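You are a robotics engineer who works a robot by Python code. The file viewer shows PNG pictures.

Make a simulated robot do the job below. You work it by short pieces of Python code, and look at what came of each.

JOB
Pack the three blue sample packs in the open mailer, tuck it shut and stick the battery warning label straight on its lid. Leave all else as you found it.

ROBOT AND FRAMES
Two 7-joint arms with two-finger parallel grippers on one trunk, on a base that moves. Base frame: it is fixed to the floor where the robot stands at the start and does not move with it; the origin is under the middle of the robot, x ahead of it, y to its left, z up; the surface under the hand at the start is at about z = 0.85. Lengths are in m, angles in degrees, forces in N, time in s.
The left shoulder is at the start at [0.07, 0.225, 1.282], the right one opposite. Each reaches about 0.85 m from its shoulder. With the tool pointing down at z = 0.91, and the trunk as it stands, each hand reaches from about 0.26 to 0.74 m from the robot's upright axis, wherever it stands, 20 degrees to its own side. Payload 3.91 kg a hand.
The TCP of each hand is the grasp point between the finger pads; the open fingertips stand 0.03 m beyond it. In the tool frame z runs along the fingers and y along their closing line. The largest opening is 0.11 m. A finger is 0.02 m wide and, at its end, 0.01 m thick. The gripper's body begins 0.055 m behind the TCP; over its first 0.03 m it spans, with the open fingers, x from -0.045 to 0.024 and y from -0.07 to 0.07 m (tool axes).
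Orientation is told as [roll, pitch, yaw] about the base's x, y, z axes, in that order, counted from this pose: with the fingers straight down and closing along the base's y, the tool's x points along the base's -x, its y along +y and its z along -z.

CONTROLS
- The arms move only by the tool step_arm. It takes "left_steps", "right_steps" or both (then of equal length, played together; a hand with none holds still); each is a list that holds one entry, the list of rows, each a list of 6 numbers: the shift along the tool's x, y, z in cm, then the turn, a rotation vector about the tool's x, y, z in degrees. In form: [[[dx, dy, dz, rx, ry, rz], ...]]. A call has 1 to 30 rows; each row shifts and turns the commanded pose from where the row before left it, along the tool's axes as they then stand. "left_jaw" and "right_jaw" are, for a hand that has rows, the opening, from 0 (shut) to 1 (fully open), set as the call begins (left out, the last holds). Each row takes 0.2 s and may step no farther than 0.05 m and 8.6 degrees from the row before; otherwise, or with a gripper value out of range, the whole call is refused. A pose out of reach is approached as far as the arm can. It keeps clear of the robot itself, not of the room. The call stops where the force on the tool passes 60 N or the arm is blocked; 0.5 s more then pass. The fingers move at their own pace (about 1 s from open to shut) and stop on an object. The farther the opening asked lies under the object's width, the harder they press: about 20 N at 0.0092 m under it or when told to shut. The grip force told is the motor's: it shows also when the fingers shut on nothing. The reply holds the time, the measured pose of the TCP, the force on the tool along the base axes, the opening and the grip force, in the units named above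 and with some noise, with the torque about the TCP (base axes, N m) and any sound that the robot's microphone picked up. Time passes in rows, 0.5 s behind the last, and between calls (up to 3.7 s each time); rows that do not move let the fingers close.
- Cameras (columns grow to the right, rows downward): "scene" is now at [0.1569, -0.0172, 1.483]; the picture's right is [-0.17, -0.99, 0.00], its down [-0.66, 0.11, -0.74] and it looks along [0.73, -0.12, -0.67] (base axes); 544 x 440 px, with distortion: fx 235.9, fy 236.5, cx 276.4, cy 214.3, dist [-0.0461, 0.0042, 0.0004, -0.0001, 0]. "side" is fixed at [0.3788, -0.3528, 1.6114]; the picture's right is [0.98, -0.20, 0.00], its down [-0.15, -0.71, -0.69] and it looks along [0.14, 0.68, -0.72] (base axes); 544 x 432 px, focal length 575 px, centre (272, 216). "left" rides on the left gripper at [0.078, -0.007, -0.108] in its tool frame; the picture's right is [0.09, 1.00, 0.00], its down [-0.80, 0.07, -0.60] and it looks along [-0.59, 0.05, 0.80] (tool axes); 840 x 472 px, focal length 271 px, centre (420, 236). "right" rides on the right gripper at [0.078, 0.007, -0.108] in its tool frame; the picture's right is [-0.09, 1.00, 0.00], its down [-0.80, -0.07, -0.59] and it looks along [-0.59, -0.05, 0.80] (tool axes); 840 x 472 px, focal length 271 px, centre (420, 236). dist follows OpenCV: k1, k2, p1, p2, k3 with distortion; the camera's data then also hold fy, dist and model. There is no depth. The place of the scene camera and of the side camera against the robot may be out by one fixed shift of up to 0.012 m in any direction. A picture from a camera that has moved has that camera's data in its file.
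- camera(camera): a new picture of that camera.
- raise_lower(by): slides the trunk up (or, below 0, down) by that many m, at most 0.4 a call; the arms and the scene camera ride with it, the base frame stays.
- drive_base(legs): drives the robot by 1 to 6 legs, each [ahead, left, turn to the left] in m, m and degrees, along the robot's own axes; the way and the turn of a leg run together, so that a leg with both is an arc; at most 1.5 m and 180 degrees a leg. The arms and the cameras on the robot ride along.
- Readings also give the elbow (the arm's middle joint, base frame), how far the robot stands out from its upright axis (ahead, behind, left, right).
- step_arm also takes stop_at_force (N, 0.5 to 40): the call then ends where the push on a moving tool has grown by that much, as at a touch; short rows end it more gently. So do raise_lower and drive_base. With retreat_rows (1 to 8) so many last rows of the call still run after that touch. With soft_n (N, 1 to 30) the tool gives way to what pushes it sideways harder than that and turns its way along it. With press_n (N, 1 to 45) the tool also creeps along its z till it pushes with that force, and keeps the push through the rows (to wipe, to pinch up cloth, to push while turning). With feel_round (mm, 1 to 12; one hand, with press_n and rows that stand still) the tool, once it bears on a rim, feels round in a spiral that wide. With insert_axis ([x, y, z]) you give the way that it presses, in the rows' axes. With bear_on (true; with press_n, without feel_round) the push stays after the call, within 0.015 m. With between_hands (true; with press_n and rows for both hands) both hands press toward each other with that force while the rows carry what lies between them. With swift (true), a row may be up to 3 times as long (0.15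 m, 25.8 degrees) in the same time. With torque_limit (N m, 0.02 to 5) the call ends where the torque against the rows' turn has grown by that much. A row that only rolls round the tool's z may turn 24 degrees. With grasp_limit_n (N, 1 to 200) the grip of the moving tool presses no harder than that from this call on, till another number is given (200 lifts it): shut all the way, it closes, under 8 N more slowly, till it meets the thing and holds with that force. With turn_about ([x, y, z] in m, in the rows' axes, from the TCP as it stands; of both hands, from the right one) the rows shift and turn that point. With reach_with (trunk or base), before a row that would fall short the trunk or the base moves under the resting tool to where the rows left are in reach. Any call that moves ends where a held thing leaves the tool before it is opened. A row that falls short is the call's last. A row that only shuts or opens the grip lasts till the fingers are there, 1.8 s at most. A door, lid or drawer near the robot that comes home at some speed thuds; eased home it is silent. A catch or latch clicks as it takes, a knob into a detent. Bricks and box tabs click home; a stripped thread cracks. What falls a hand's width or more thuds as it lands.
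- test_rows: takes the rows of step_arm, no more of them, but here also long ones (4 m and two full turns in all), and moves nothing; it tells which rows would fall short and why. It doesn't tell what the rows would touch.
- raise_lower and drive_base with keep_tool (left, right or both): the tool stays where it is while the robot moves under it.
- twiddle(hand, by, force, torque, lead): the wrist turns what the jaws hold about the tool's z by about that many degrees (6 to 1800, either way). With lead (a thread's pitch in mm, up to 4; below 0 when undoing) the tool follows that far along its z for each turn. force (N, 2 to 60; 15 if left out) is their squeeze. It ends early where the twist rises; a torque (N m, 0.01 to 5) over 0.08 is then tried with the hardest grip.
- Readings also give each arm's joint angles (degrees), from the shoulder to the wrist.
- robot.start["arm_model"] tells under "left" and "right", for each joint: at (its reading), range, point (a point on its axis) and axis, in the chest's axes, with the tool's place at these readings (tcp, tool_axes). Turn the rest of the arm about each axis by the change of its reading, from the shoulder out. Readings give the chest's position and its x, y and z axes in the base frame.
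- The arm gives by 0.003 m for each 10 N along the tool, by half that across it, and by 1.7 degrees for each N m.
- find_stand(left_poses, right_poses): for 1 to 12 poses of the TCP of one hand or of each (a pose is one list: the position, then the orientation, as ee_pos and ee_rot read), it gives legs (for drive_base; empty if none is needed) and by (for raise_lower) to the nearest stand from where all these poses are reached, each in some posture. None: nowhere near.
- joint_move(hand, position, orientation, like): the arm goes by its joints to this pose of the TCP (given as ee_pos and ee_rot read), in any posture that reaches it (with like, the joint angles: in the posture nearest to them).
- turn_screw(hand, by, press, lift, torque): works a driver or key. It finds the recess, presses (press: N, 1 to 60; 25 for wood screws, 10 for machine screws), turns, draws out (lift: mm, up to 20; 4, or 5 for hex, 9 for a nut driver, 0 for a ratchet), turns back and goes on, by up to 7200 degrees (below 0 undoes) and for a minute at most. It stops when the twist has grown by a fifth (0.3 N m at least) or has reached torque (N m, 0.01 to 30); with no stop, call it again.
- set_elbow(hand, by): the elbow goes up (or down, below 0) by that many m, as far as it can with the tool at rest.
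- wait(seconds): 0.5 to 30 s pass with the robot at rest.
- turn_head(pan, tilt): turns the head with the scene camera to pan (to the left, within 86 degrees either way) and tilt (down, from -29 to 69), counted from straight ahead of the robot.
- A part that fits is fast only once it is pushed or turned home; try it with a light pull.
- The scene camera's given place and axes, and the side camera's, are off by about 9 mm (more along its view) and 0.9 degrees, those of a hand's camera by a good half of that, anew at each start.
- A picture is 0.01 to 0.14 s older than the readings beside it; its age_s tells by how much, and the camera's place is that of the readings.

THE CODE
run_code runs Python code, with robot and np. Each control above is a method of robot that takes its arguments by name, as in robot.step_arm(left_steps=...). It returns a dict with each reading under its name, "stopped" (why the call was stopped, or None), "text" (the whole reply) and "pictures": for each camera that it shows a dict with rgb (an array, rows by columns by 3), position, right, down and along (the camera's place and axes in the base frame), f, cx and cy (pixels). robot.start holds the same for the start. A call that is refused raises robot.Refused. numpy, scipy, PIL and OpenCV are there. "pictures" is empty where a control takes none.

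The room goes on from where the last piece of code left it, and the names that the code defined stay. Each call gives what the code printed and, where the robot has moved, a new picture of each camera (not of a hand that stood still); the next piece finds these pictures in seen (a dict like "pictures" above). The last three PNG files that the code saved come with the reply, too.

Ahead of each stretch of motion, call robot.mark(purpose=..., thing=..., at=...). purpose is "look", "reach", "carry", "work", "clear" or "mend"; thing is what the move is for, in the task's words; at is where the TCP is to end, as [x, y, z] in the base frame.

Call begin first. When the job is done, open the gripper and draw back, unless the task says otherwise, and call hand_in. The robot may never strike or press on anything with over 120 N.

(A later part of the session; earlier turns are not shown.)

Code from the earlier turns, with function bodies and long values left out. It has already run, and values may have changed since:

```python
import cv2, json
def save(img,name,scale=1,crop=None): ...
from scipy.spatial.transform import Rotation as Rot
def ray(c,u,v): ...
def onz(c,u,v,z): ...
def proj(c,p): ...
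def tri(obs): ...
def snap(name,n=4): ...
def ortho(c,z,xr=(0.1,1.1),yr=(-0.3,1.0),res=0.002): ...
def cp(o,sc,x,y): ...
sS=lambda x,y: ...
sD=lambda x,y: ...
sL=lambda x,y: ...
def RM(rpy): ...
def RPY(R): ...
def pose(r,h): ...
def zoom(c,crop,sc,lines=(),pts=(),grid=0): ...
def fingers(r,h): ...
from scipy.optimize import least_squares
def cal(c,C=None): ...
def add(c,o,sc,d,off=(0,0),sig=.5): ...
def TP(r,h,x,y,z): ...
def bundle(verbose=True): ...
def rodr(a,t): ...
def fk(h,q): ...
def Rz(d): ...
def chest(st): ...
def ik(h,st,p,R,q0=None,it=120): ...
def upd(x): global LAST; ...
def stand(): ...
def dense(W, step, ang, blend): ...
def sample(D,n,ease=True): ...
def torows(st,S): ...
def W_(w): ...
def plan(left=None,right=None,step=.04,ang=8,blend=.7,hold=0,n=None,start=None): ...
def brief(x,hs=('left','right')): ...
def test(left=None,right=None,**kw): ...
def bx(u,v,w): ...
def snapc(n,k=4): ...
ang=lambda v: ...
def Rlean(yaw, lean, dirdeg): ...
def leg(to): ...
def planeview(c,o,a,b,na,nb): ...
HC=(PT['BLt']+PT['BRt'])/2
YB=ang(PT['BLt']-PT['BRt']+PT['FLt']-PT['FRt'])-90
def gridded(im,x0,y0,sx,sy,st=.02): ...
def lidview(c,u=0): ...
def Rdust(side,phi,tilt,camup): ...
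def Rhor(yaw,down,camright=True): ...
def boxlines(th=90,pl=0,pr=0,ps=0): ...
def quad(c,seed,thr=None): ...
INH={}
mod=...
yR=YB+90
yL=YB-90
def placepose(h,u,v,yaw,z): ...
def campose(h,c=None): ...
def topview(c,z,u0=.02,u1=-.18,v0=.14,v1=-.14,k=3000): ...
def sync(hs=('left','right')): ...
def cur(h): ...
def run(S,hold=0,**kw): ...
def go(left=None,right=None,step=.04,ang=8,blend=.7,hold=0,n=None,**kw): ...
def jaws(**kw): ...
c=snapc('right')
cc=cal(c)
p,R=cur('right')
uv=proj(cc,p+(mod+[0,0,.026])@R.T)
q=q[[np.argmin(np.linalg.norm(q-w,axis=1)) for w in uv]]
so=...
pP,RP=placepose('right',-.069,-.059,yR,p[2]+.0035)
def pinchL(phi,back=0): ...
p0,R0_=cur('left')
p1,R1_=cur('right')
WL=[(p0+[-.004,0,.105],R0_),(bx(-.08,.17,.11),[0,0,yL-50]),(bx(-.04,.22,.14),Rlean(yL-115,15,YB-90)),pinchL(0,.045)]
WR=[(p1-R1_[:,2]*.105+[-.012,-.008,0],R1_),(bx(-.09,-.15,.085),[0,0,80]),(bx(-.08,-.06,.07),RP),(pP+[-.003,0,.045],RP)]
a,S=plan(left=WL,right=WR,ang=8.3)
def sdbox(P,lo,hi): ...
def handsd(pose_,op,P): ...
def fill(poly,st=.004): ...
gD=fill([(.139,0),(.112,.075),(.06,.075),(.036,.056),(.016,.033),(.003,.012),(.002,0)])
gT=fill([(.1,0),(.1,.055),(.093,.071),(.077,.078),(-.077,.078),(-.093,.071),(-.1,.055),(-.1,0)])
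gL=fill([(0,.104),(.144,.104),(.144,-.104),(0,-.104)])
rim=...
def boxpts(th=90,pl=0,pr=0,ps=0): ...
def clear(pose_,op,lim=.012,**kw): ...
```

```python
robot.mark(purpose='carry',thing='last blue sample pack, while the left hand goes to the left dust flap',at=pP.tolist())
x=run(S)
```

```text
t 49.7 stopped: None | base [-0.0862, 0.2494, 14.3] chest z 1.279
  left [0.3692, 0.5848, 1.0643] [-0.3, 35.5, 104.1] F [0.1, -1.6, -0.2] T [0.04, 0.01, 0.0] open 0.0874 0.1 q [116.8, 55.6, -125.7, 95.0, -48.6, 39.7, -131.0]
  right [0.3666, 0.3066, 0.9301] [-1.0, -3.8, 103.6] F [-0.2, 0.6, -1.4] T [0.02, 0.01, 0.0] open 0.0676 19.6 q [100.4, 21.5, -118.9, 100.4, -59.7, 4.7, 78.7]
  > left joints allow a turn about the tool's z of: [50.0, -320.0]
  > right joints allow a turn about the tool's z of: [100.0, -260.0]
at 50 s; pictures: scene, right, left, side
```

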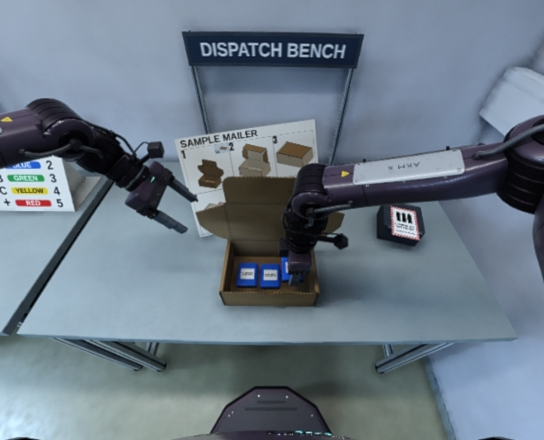

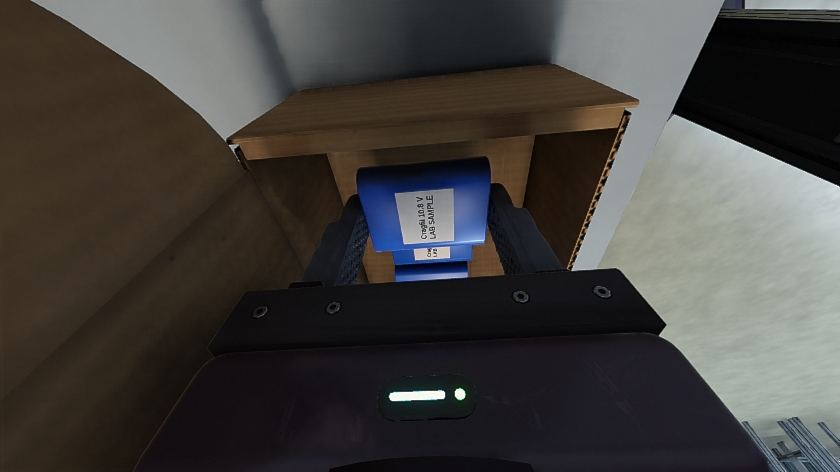

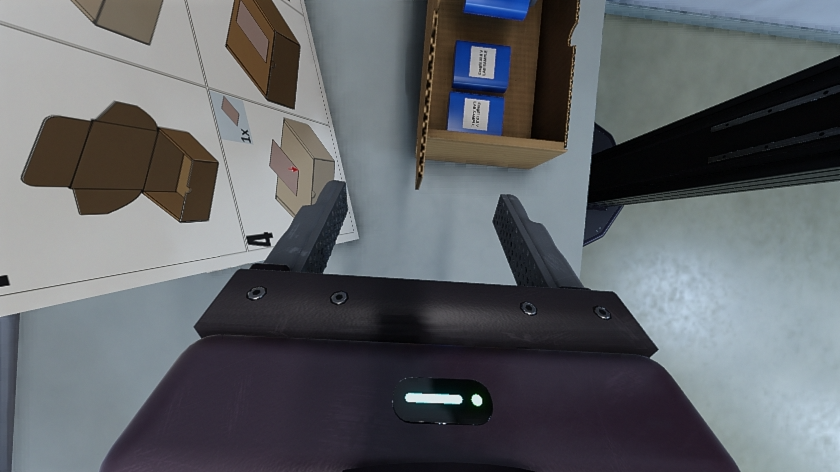

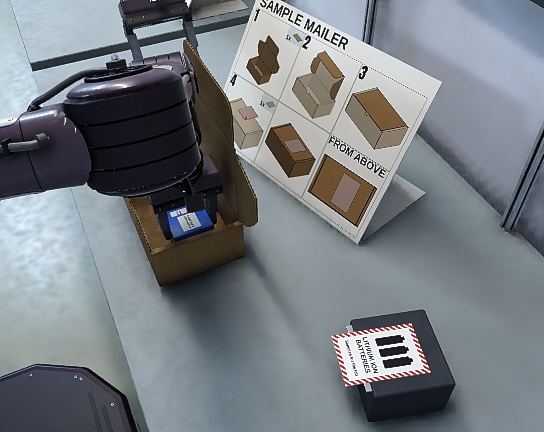

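```python
sync()
L10,R10,S10=snapc('left'),snapc('right'),snapc('scene')
save(zoom(cal(L10),(0,0,840,400),2,boxlines()),'a.png')
save(zoom(cal(R10),(0,0,840,400),2,boxlines()),'b.png')
```

```text
sync left [-3.1  4.7 -3.2] [-0.48 -0.47  0.16]
sync right [-0.2  2.5 -0.4] [-0.21  0.05 -0.02]
at 50 s; pictures: a.png, b.png
```

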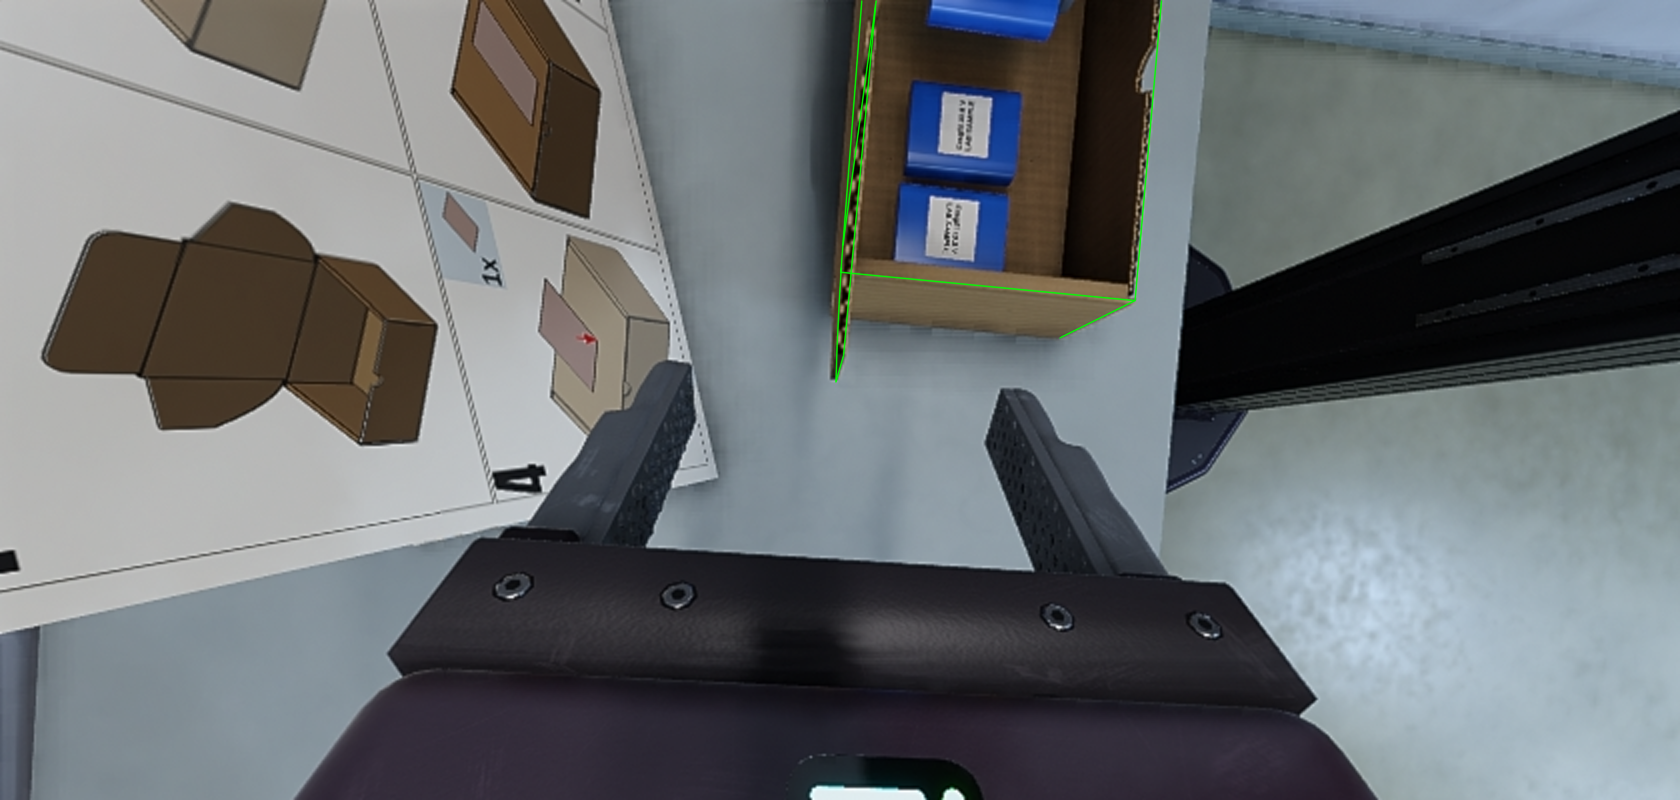

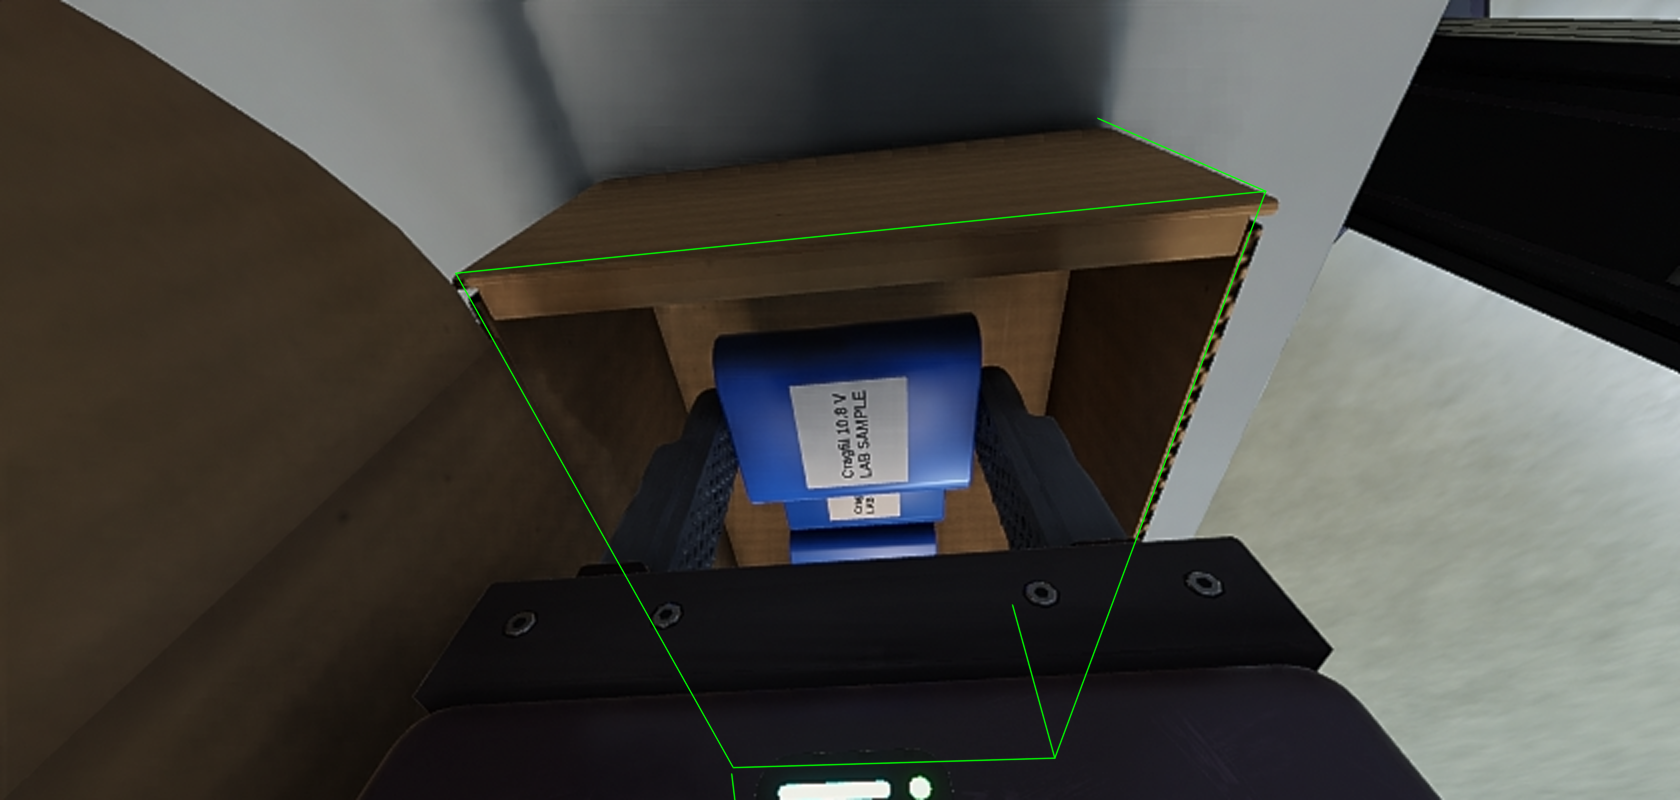

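```python
pP=pP+Rz(YB)@np.array([0,-.0005,0])
robot.mark(purpose='carry',thing='last blue sample pack, while the left hand takes the left dust flap',at=pP.tolist())
x=go(left=[pinchL(0,.02),pinchL(0)],right=[(pP+[0,0,.025],RP),(pP,RP)],step=.012,left_jaw=.22)
if not x['stopped']: x=jaws(right_jaw=.8)
```

```text
t 51.4 stopped: None | base [-0.0862, 0.2494, 14.3] chest z 1.2771
  left [0.3786, 0.5576, 1.0318] [0.7, 35.0, 104.5] F [-0.8, 0.0, 0.8] T [-0.01, -0.02, 0.0] open 0.0241 0.0 q [111.2, 51.8, -124.1, 94.7, -44.4, 36.1, -127.6]
  right [0.369, 0.3038, 0.8874] [-1.0, -3.8, 103.6] F [-0.1, 0.3, -0.4] T [0.04, 0.04, 0.01] open 0.0676 19.6 q [96.2, 20.1, -122.3, 96.9, -55.3, 2.0, 76.6]
  > left joints allow a turn about the tool's z of: [50.0, -320.0]
  > right joints allow a turn about the tool's z of: [110.0, -260.0]
t 52.1 stopped: None | base [-0.0862, 0.2494, 14.3] chest z 1.2771
  right [0.3685, 0.302, 0.8862] [-1.2, -3.7, 103.6] F [0.9, 0.7, -0.1] T [0.01, -0.03, -0.02] open 0.0874 0.0 q [96.1, 20.1, -122.3, 96.9, -55.3, 1.7, 76.5]
  > left_mean force: [0.01, 0.03, -0.02]
  > right_mean force: [0.35, 0.0, 0.72]
  > right joints allow a turn about the tool's z of: [110.0, -260.0]
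at 52 s; pictures: scene, right, left, side
```

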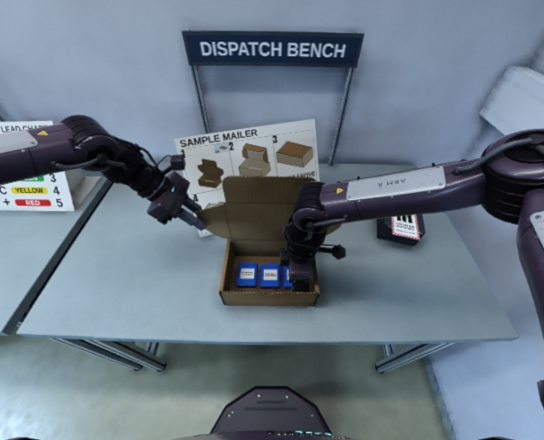

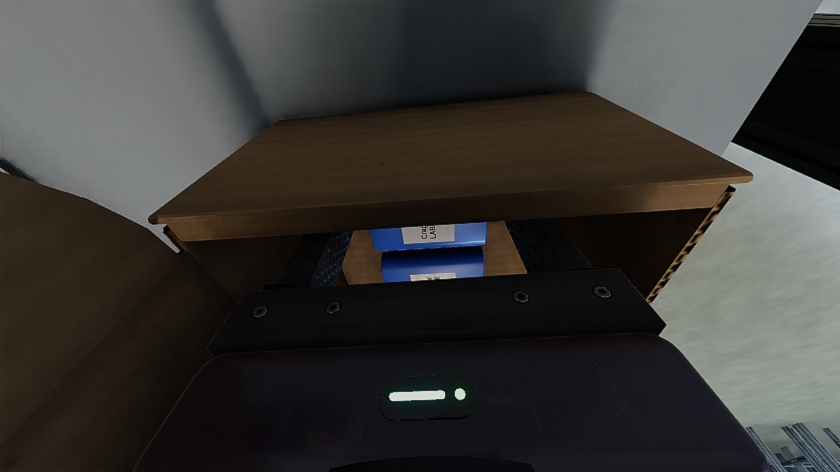

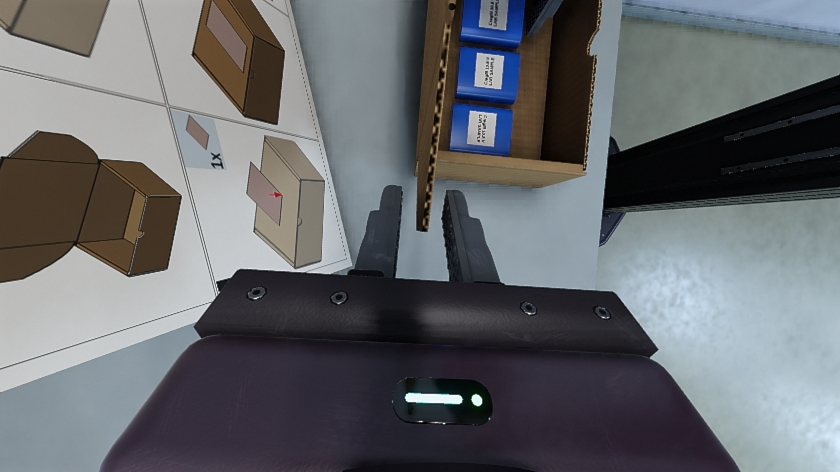

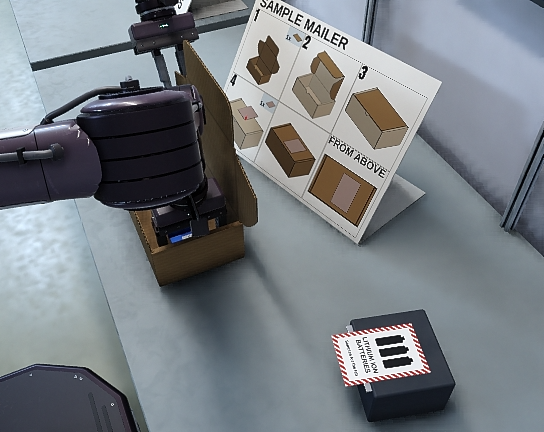

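```python
sync()
L11,R11,S11=snapc('left'),snapc('right'),snapc('scene')
def tob(p): return Rz(-YB)@(np.array(p)-HC)
def tipb(h): p,R=cur(h);return tob(p+R[:,2]*.03)
print(tipb('left'),tipb('right'))
save(zoom(cal(L11),(300,0,620,300),4,boxlines()),'a.png')
```

```text
sync left [-1.7 -0.3  1.1] [-0.18  0.45  0.04]
sync right [-1.1 -1.4 -0.2] [-0.13 -0.16 -0.03]
[-0.0019  0.1621  0.0741] [-0.07   -0.0626 -0.0763]
at 52 s; pictures: a.png
```

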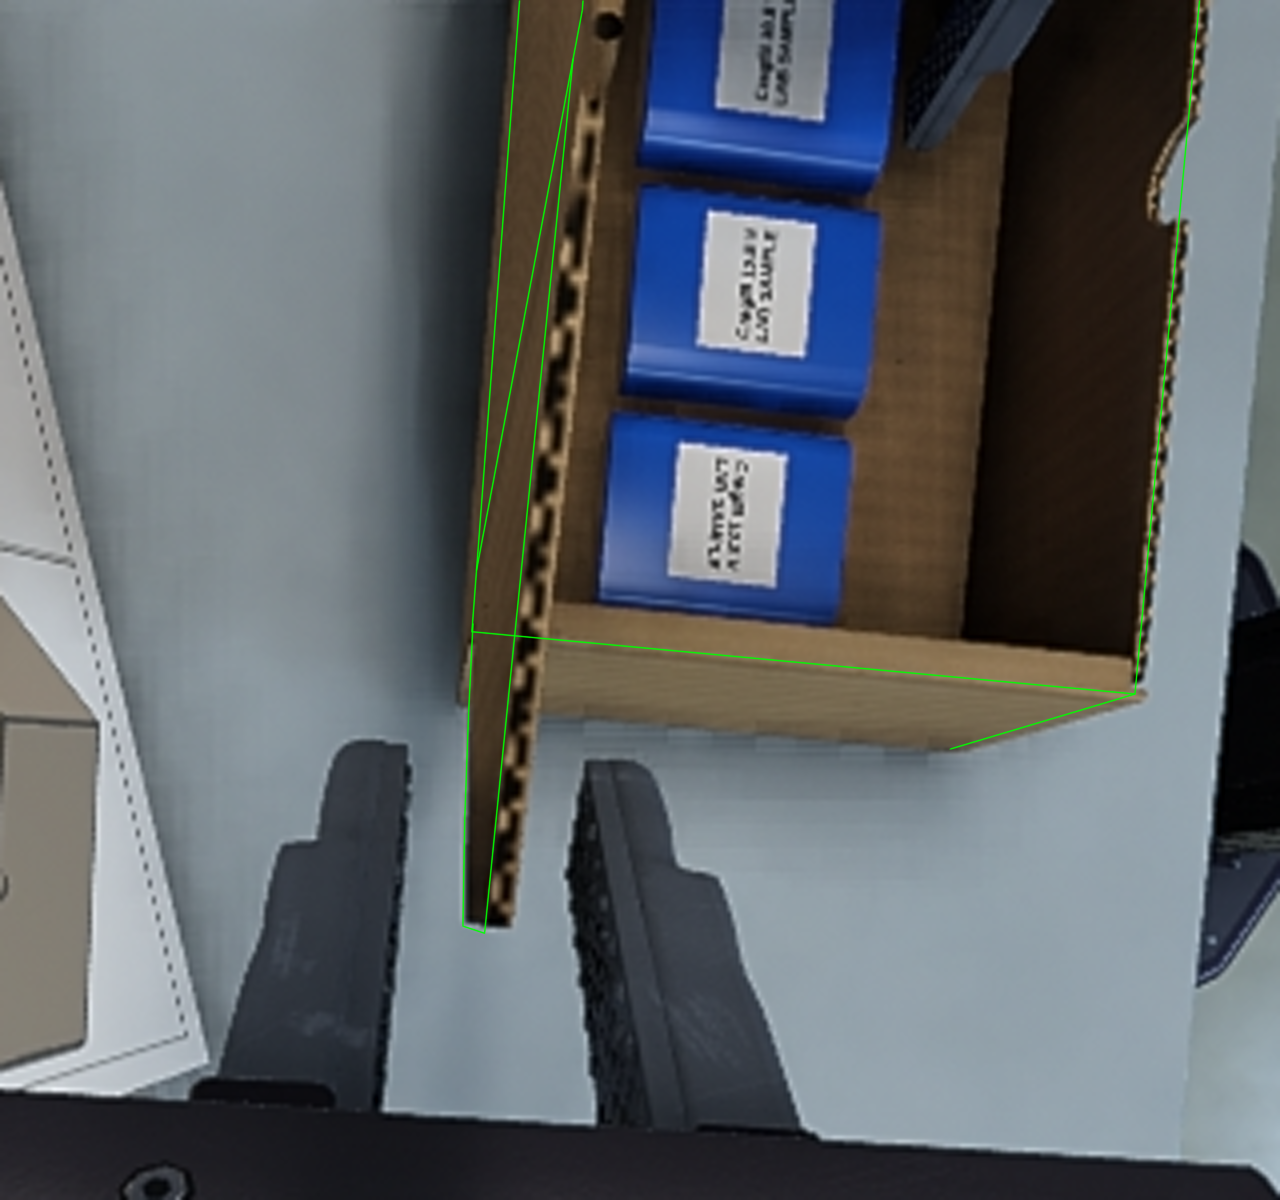

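```python
HC=bx(-.0015,0,0)   # mid-plane of the lid
rim[:,0]=np.where(rim[:,0]<-.1,rim[:,0]+.0015,rim[:,0])
def tip(u,v,w,R): return bx(u,v,w)-R[:,2]*.03,R
def Rl2(yaw,lu,lv): # fingers lean by lu toward +u and lv toward +v
    return Rlean(yaw,np.hypot(lu,lv),YB+np.degrees(np.arctan2(lv,lu)))
def pushR(phi,gap=0,rho=.055,w=.083):
    k=np.clip((phi-35)/75,0,1);R=Rl2(yR-20*k,17*k,11-5*k)
    f=np.radians(phi);e=np.array([-np.sin(f),-np.cos(f),0]);n=np.array([np.cos(f),-np.sin(f),0])
    Rb=Rz(-YB)@R;cs=np.array([[a*.01,b*hy,z] for a in(-1,1) for b in(-1,1) for hy,z in((.0095,-.001),(.015,-.025))])@Rb.T
    off=-(cs@n).min()+.0015+gap
    return tip(*(np.array([0,-.104,w])+e*rho+n*off),R)
for f in range(0,151,10): print(f,tob(pushR(f)[0]+pushR(f)[1][:,2]*.03),clear(pushR(f),0,pr=f))
p1,R1_=cur('right');Wup=(p1+[-.004,0,.11],R1_)
Rs=Rl2(yR,0,11)
WR=[tip(-.072,-.165,.078,Rs),tip(-.02,-.207,.083,Rs),tip(.026,-.202,.083,Rs),pushR(0,.01)]
a,S=plan(right=WR,start={'right':Wup},step=.028,blend=.5)
for q_ in S['right']: print(clear(q_,0),clear(q_,.04))
test(right=[Wup]+WR+[pushR(f) for f in range(0,151,15)])
```

```text
0 [ 0.0165 -0.159   0.083 ] ['f+/dR 1']
10 [ 0.0073 -0.1611  0.083 ] ['f+/dR 2']
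20 [-0.0025 -0.1616  0.083 ] ['f+/dR 2']
30 [-0.0128 -0.1601  0.083 ] ['f+/dR 2']
40 [-0.0225 -0.1569  0.083 ] ['f+/dR 2', 'f-/dR 11']
50 [-0.0314 -0.1521  0.083 ] ['f+/dR 2', 'f-/dR 10']
60 [-0.0395 -0.1455  0.083 ] ['f+/dR 2', 'f-/dR 8']
70 [-0.0465 -0.1371  0.083 ] ['f+/dR 2', 'f-/dR 7']
80 [-0.0517 -0.1275  0.083 ] ['f+/dR 2', 'f-/dR 5']
90 [-0.055  -0.1174  0.083 ] ['f+/dR 2', 'f-/dR 4']
100 [-0.0563 -0.1067  0.083 ] ['f+/dR 2', 'f-/dR 3']
110 [-0.0556 -0.0958  0.083 ] ['f+/dR 2', 'f-/dR 2']
120 [-0.0538 -0.0871  0.083 ] ['f+/dR 3', 'f-/dR 2']
130 [-0.0507 -0.0788  0.083 ] ['f+/dR 5', 'f-/dR 2']
140 [-0.0461 -0.0709  0.083 ] ['f+/dR 6', 'f-/dR 2', 'body/tuck 9']
150 [-0.0399 -0.0635  0.083 ] ['f+/dR 7', 'f-/dR 2', 'body/tuck 3']
[] []
[] []
[] []
[] []
[] []
[] []
[] ['f-/dR 8']
[] []
[] []
['f+/dR 10'] ['f+/dR -1']
['f+/dR 11'] ['f+/dR -6']
['f+/dR 12'] ['f+/dR -7']
17 rows: every row is in reach
at 52 s; pictures: scene, side
```

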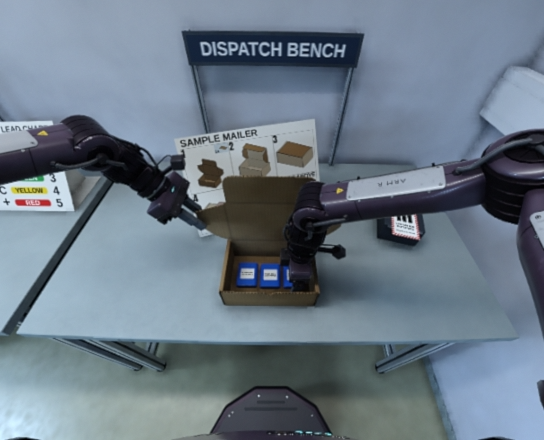

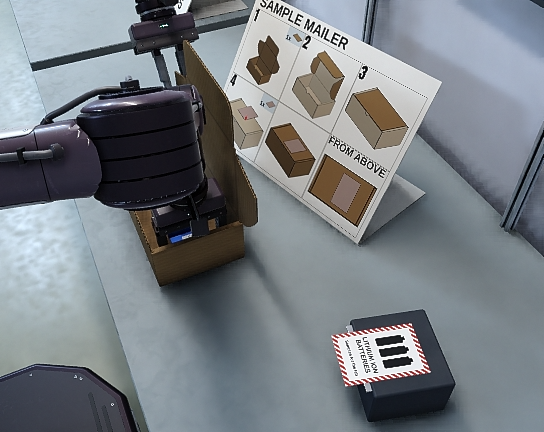

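```python
robot.mark(purpose='clear',thing='last blue sample pack, while the left hand pinches the left dust flap',at=Wup[0].tolist())
a,S=plan(right=[Wup],step=.03);S['left']=[cur('left')]*len(S['right'])
x=run(S,left_jaw=0)
if not x['stopped']:
    robot.mark(purpose='reach',thing='right dust flap of the mailer',at=WR[-1][0].tolist())
    x=go(right=WR,step=.025,blend=.5,right_jaw=0);brief(x,['left'])
```

```text
t 53.7 stopped: None | base [-0.0862, 0.2494, 14.3] chest z 1.2778
  right [0.3649, 0.3029, 0.9979] [-1.2, -3.7, 103.6] F [-0.3, -0.1, 0.2] T [-0.03, 0.02, -0.01] open 0.0874 0.1 q [108.0, 24.4, -114.9, 105.5, -65.0, 10.5, 81.0]
  left [0.3785, 0.5573, 1.0317] [-0.1, 35.1, 104.3] F [-0.3, 0.1, -0.1] T [0.07, 0.0, 0.03] open 0.0024 20.0 q [110.9, 52.1, -124.1, 95.0, -43.9, 35.6, -127.7]
  > left joints allow a turn about the tool's z of: [50.0, -320.0]
  > right joints allow a turn about the tool's z of: [90.0, -270.0]
t 56.7 stopped: None | base [-0.0862, 0.2494, 14.3] chest z 1.2794
  right [0.487, 0.2296, 1.0445] [-0.2, -11.1, 104.6] F [0.0, 0.4, -0.3] T [0.06, 0.03, -0.01] open 0.0001 16.2 q [111.8, 34.7, -118.2, 87.5, -65.8, 24.8, 54.1]
  > right joints allow a turn about the tool's z of: [120.0, -240.0]
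t 56.7 stopped: None | base [-0.0862, 0.2494, 14.3] chest z 1.2794
  left [0.3782, 0.5561, 1.031] [-0.2, 35.1, 104.3] F [0.8, -0.4, -0.7] T [-0.11, -0.08, 0.04] open 0.0024 20.4 q [110.9, 52.2, -124.1, 95.1, -43.8, 35.4, -127.7]
  > right joints allow a turn about the tool's z of: [120.0, -240.0]
at 57 s; pictures: scene, right, left, side
```

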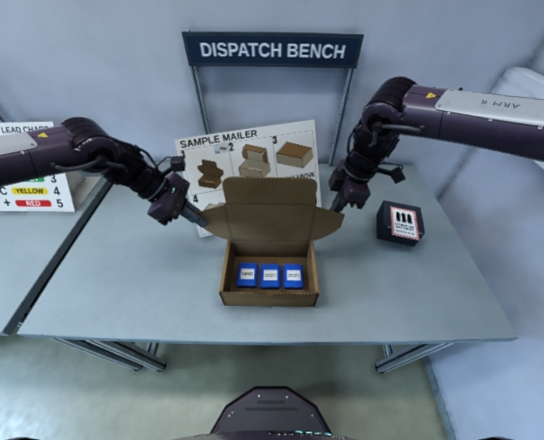

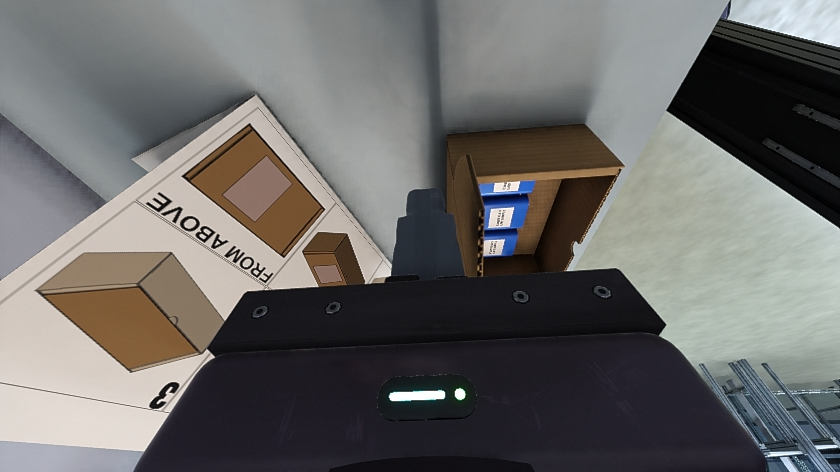

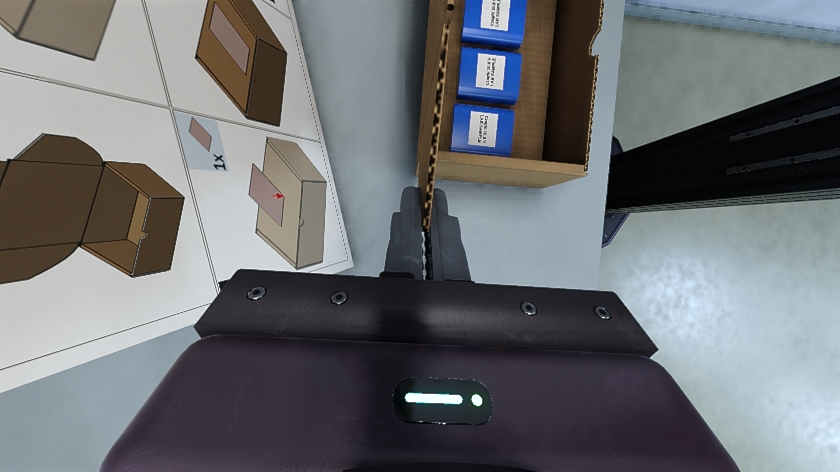

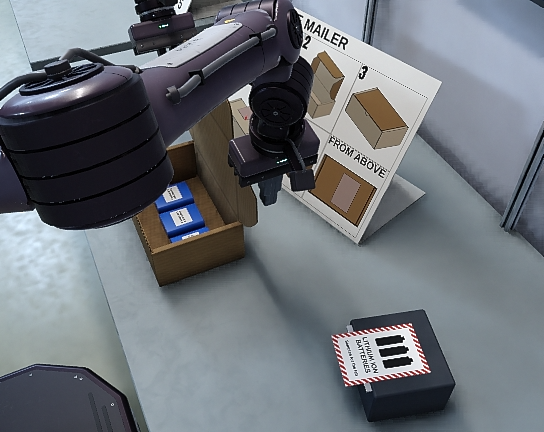

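```python
sync();print(tipb('left'),tipb('right'))
robot.mark(purpose='work',thing='right dust flap of the mailer',at=pushR(120)[0].tolist())
x=run({'right':[pushR(f) for f in(0,10,22,34,46,55,60)]},hold=2)
def look(*ang_,cams=('scene','side','left','right')):
    global CS
    CS={n:snapc(n) for n in cams};L=boxlines(*ang_)
    save(np.hstack([zoom(cal(CS['scene']),(180,150,360,320),5,L),zoom(cal(CS['side']),(90,20,290,303),3,L)[:849].repeat(1,0)[np.r_[0:849,848]]]),'a.png')
    if 'left' in CS: save(zoom(cal(CS['left']),(0,0,840,400),2,L),'b.png')
    if 'right' in CS: save(zoom(cal(CS['right']),(0,0,840,400),2,L),'c.png')
look(90,0,60,0)
```

```text
sync left [ 0.8 -1.4  0.5] [-0.03 -0.67  0.08]
sync right [0.3 0.7 1. ] [-0.13 -0.09  0.38]
[0.0003 0.1605 0.0746] [ 0.027  -0.1585  0.084 ]
t 58.6 stopped: None | base [-0.0862, 0.2494, 14.3] chest z 1.2788
  right [0.4155, 0.2252, 1.0446] [-4.6, -10.1, 97.5] F [1.7, -0.9, 0.7] T [0.02, 0.06, 0.03] open 0.0001 16.1 q [114.0, 44.0, -115.2, 110.1, -65.1, 11.7, 73.5]
  > left_mean force: [-0.65, 0.02, -0.32]
  > right_mean force: [1.92, -0.46, 0.34]
  > right joints allow a turn about the tool's z of: [100.0, -250.0]
at 59 s; pictures: scene, right, side, a.png, b.png, c.png
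```

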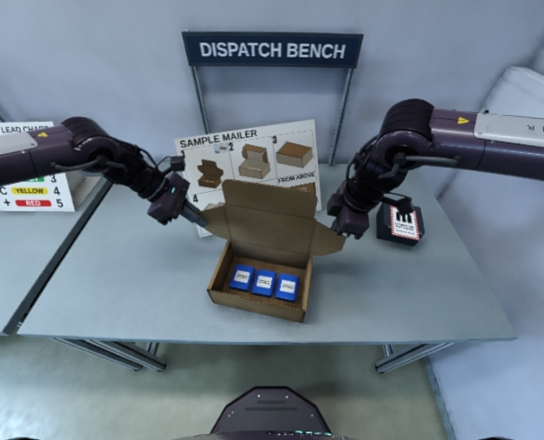

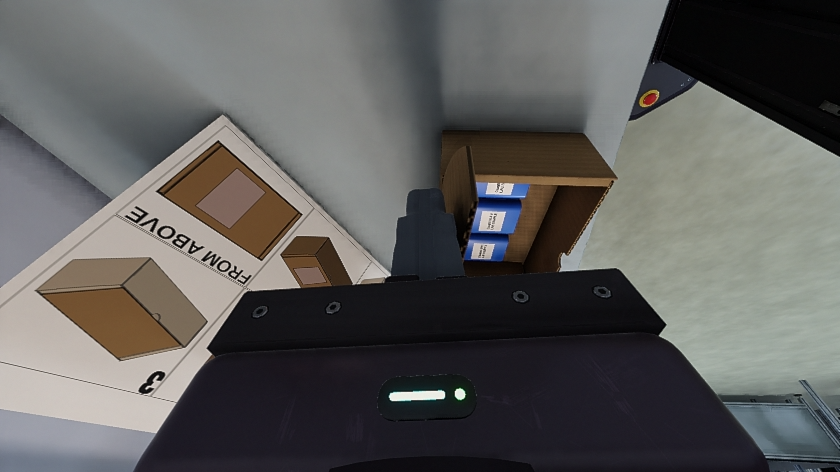

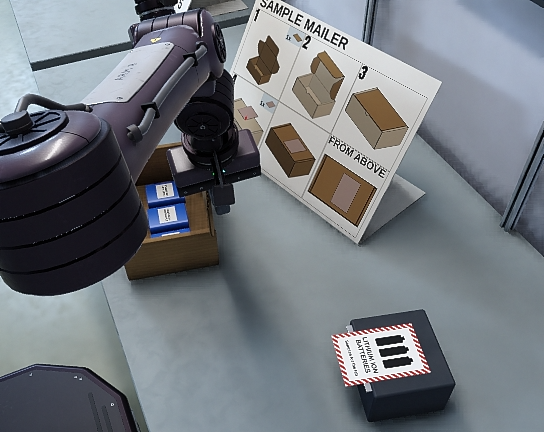

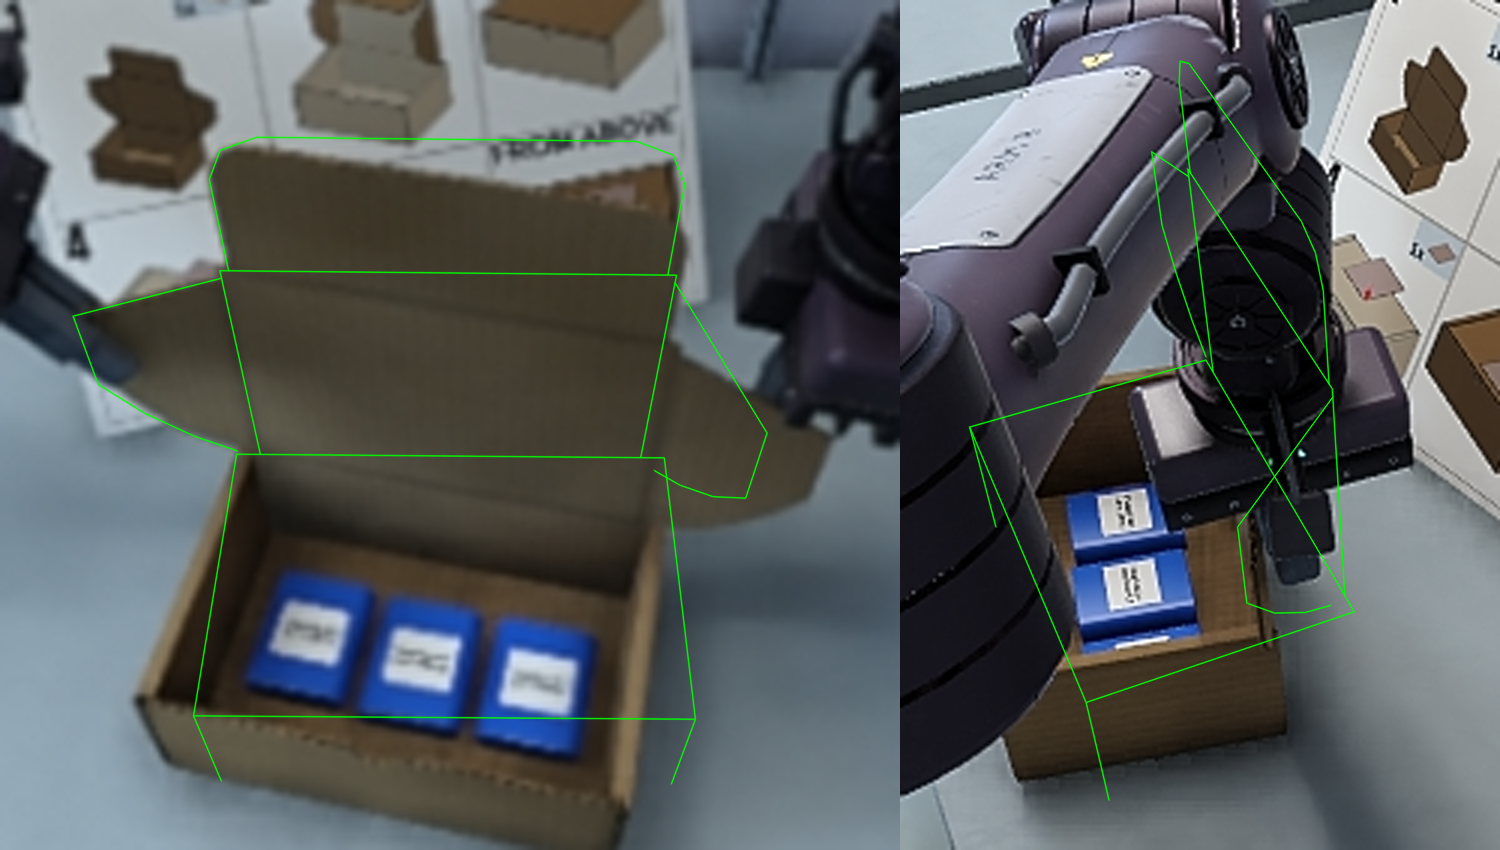

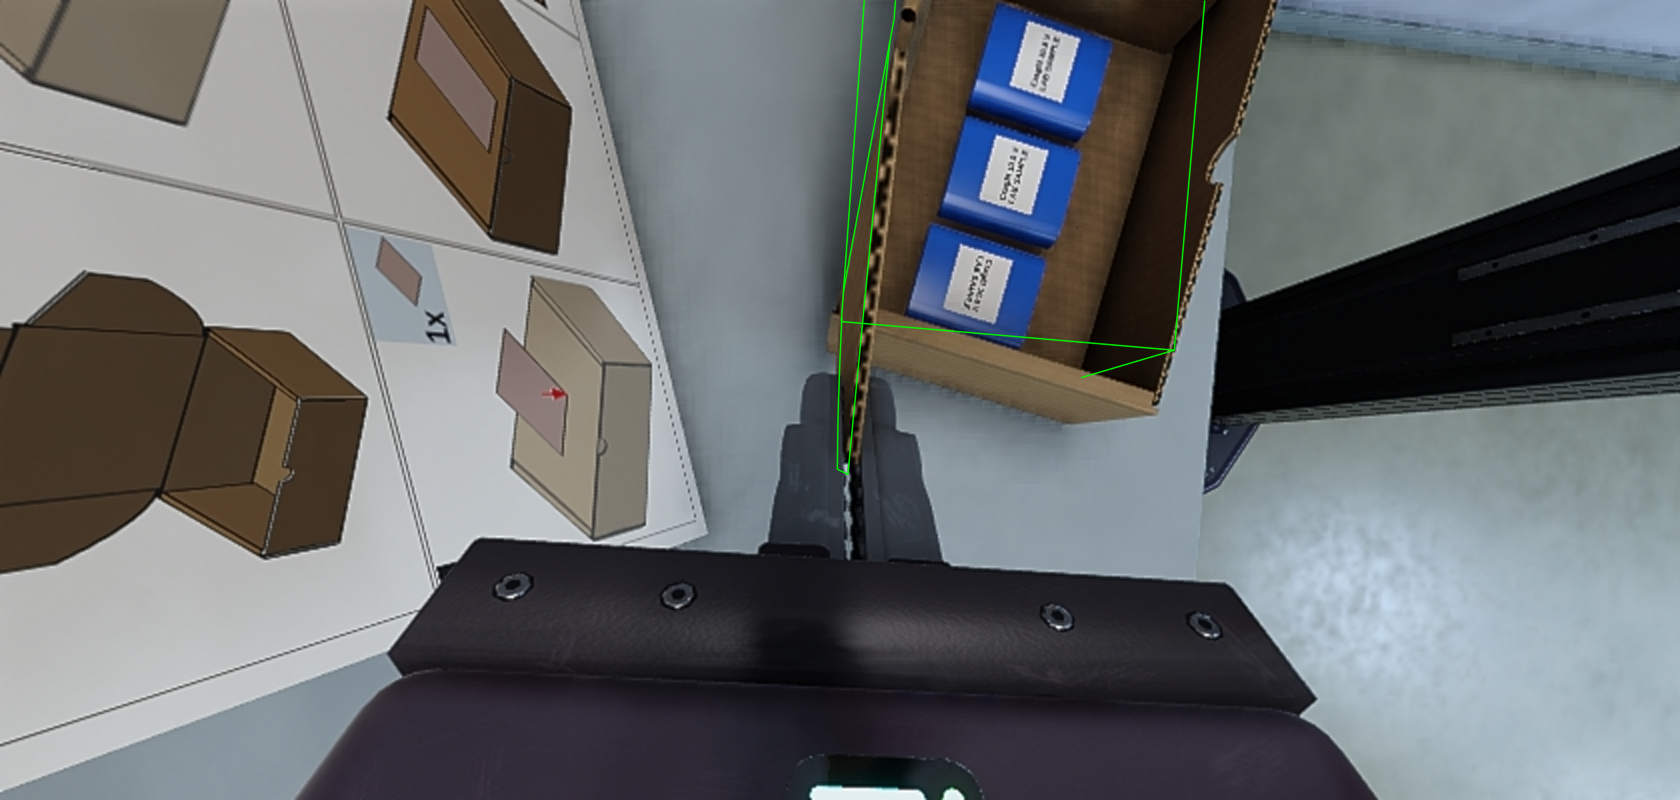

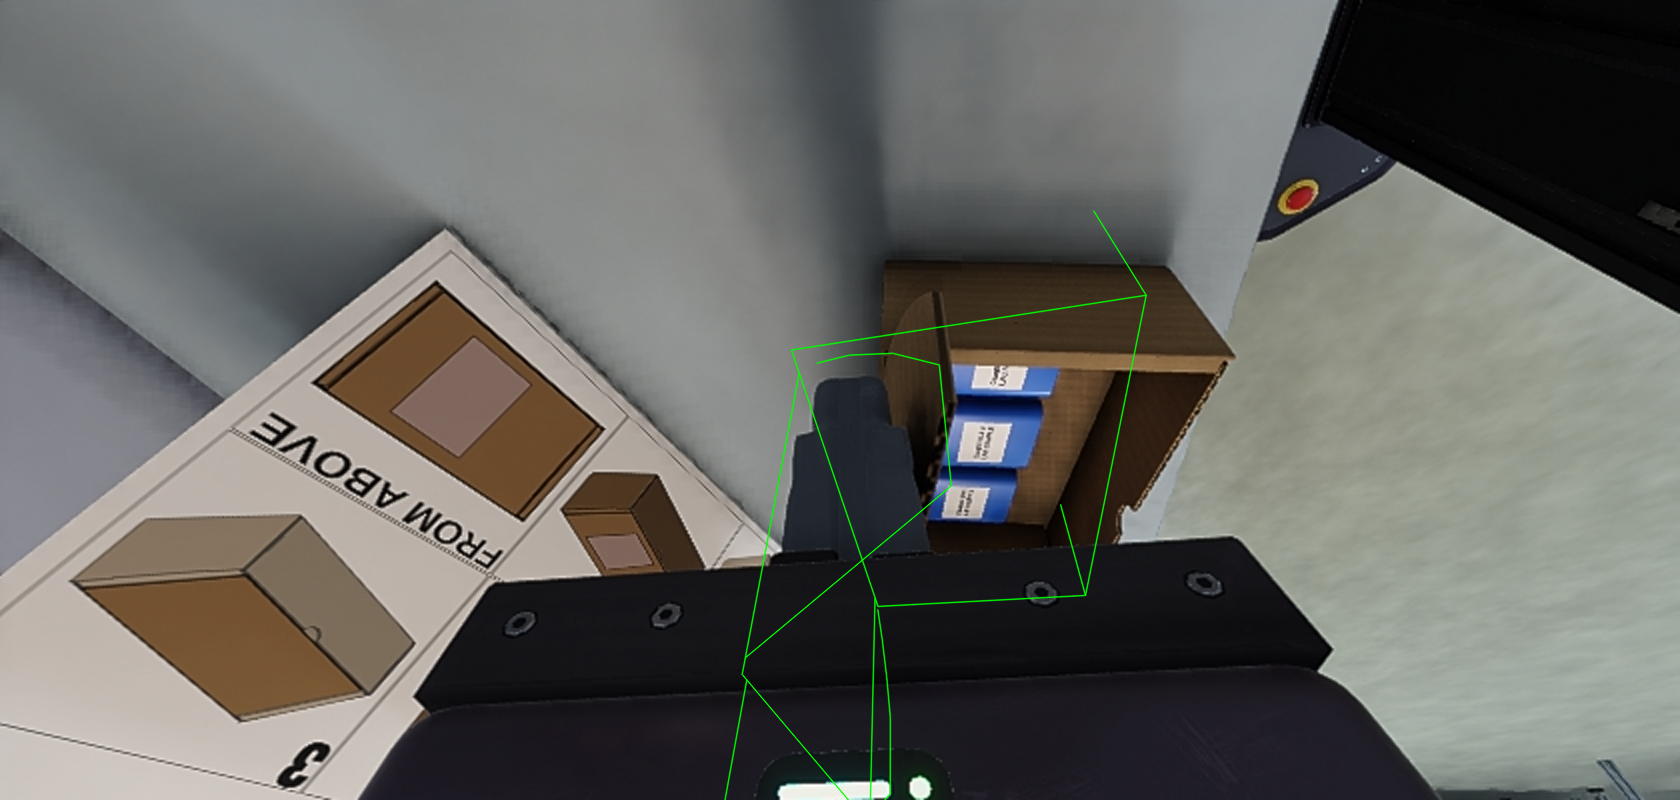

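```python
HC0,YB0=HC.copy(),YB
def modelpts(z):
    X,Y,yaw,th,pl,pr,ps=z;O=np.array([X,Y,HC0[2]]);Rr=Rz(yaw)
    t=np.radians(th);e=np.array([-np.cos(t),0,np.sin(t)]);n=np.array([-np.sin(t),0,-np.cos(t)]);V=np.array([0,1.,0]);Q=lambda s_,v,h:e*s_+V*v+n*h
    cs=lambda a:(np.cos(np.radians(a)),np.sin(np.radians(a)))
    d=dict(FLt=(-.1485,.1165,-.001),FRt=(-.1485,-.1155,-.001),BLt=(.002,.1165,-.001),BRt=(.002,-.1155,-.001),FLb=(-.1485,.1165,-.082),FRb=(-.1485,-.1155,-.082),BLb=(.002,.1165,-.082),BRb=(.002,-.1155,-.082),lidTL=Q(.144,.104,0),lidTR=Q(.144,-.104,0))
    for nm,sg,ph in(('dL',1,pl),('dR',-1,pr)):
        c_,s_=cs(ph);d[nm+'1']=Q(.112,sg*(.104+.075*c_),.075*s_);d[nm+'2']=Q(.062,sg*(.104+.075*c_),.075*s_)
    c_,s_=cs(ps)
    for nm,v in(('tL',.077),('tR',-.077)): d[nm]=Q(.144+.078*c_,v,.078*s_)
    return {k:O+Rr@np.array(v) for k,v in d.items()}
def fitbox(clicks,z0,apply=True):
    global HC,YB
    src={'scene':((180,150),5,0),'side':((90,20),3,900),'left':((0,0),2,0),'right':((0,0),2,0)}
    ob=[(cal(CS[n]),k,cp(src[n][0],src[n][1],x-src[n][2],y)) for n,d in clicks.items() for k,(x,y) in d.items()]
    z0=np.array([HC[0],HC[1],YB]+list(z0),float)
    def f(z):
        M=modelpts(z);return np.concatenate([proj(c,M[k])-uv for c,k,uv in ob]+[(z-z0)/np.array([.1,.1,30,20,30,30,30])])
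    so=least_squares(f,z0,x_scale=[.001,.001,.5,.5,.5,.5,.5],loss='soft_l1');print(so.x)
    print({c['name'][0]+':'+k:so.fun[2*i:2*i+2].round(1).tolist() for i,(c,k,uv) in enumerate(ob)})
    if apply: HC=np.array([so.x[0],so.x[1],HC0[2]]);YB=so.x[2]
    return so.x[3:]
an=fitbox(dict(scene=dict(FLt=(135,697),FRt=(632,803),FLb=(167,762),dR2=(810,497),lidTR=(678,335),dL1=(73,316)),left=dict(FLt=(1160,411),FLb=(1072,422)),right=dict(FRt=(1236,357),FRb=(1168,267),BRb=(885,262),dR2=(937,292)),side=dict(FRb=(1018,782),BRb=(1287,732))),[90,10,10,0])
sync();look(*an);print(tipb('left'),tipb('right'))
```

```text
[ 0.3993  0.3807  3.0018 92.7611 14.9433 11.3815  0.    ]
{'s:FLt': [-0.2, 2.2], 's:FRt': [-1.0, 1.1], 's:FLb': [-0.0, 2.1], 's:dR2': [-1.0, 0.2], 's:lidTR': [-0.2, -0.7], 's:dL1': [-0.1, -0.0], 'l:FLt': [-0.6, 1.4], 'l:FLb': [-0.1, 1.3], 'r:FRt': [-1.2, -3.0], 'r:FRb': [0.2, -2.3], 'r:BRb': [-0.2, -0.6], 'r:dR2': [0.1, -1.3], 's:FRb': [-0.3, -1.4], 's:BRb': [0.2, -2.0]}
sync left [-0.3 -0.2 -0.1] [ 0.01 -0.05 -0.32]
sync right [ 1.6 -0.9 -0.4] [ 0.24  0.09 -0.39]
[-0.0097  0.1587  0.0745] [ 0.0119 -0.1499  0.0826]
at 59 s; pictures: a.png, b.png, c.png
```

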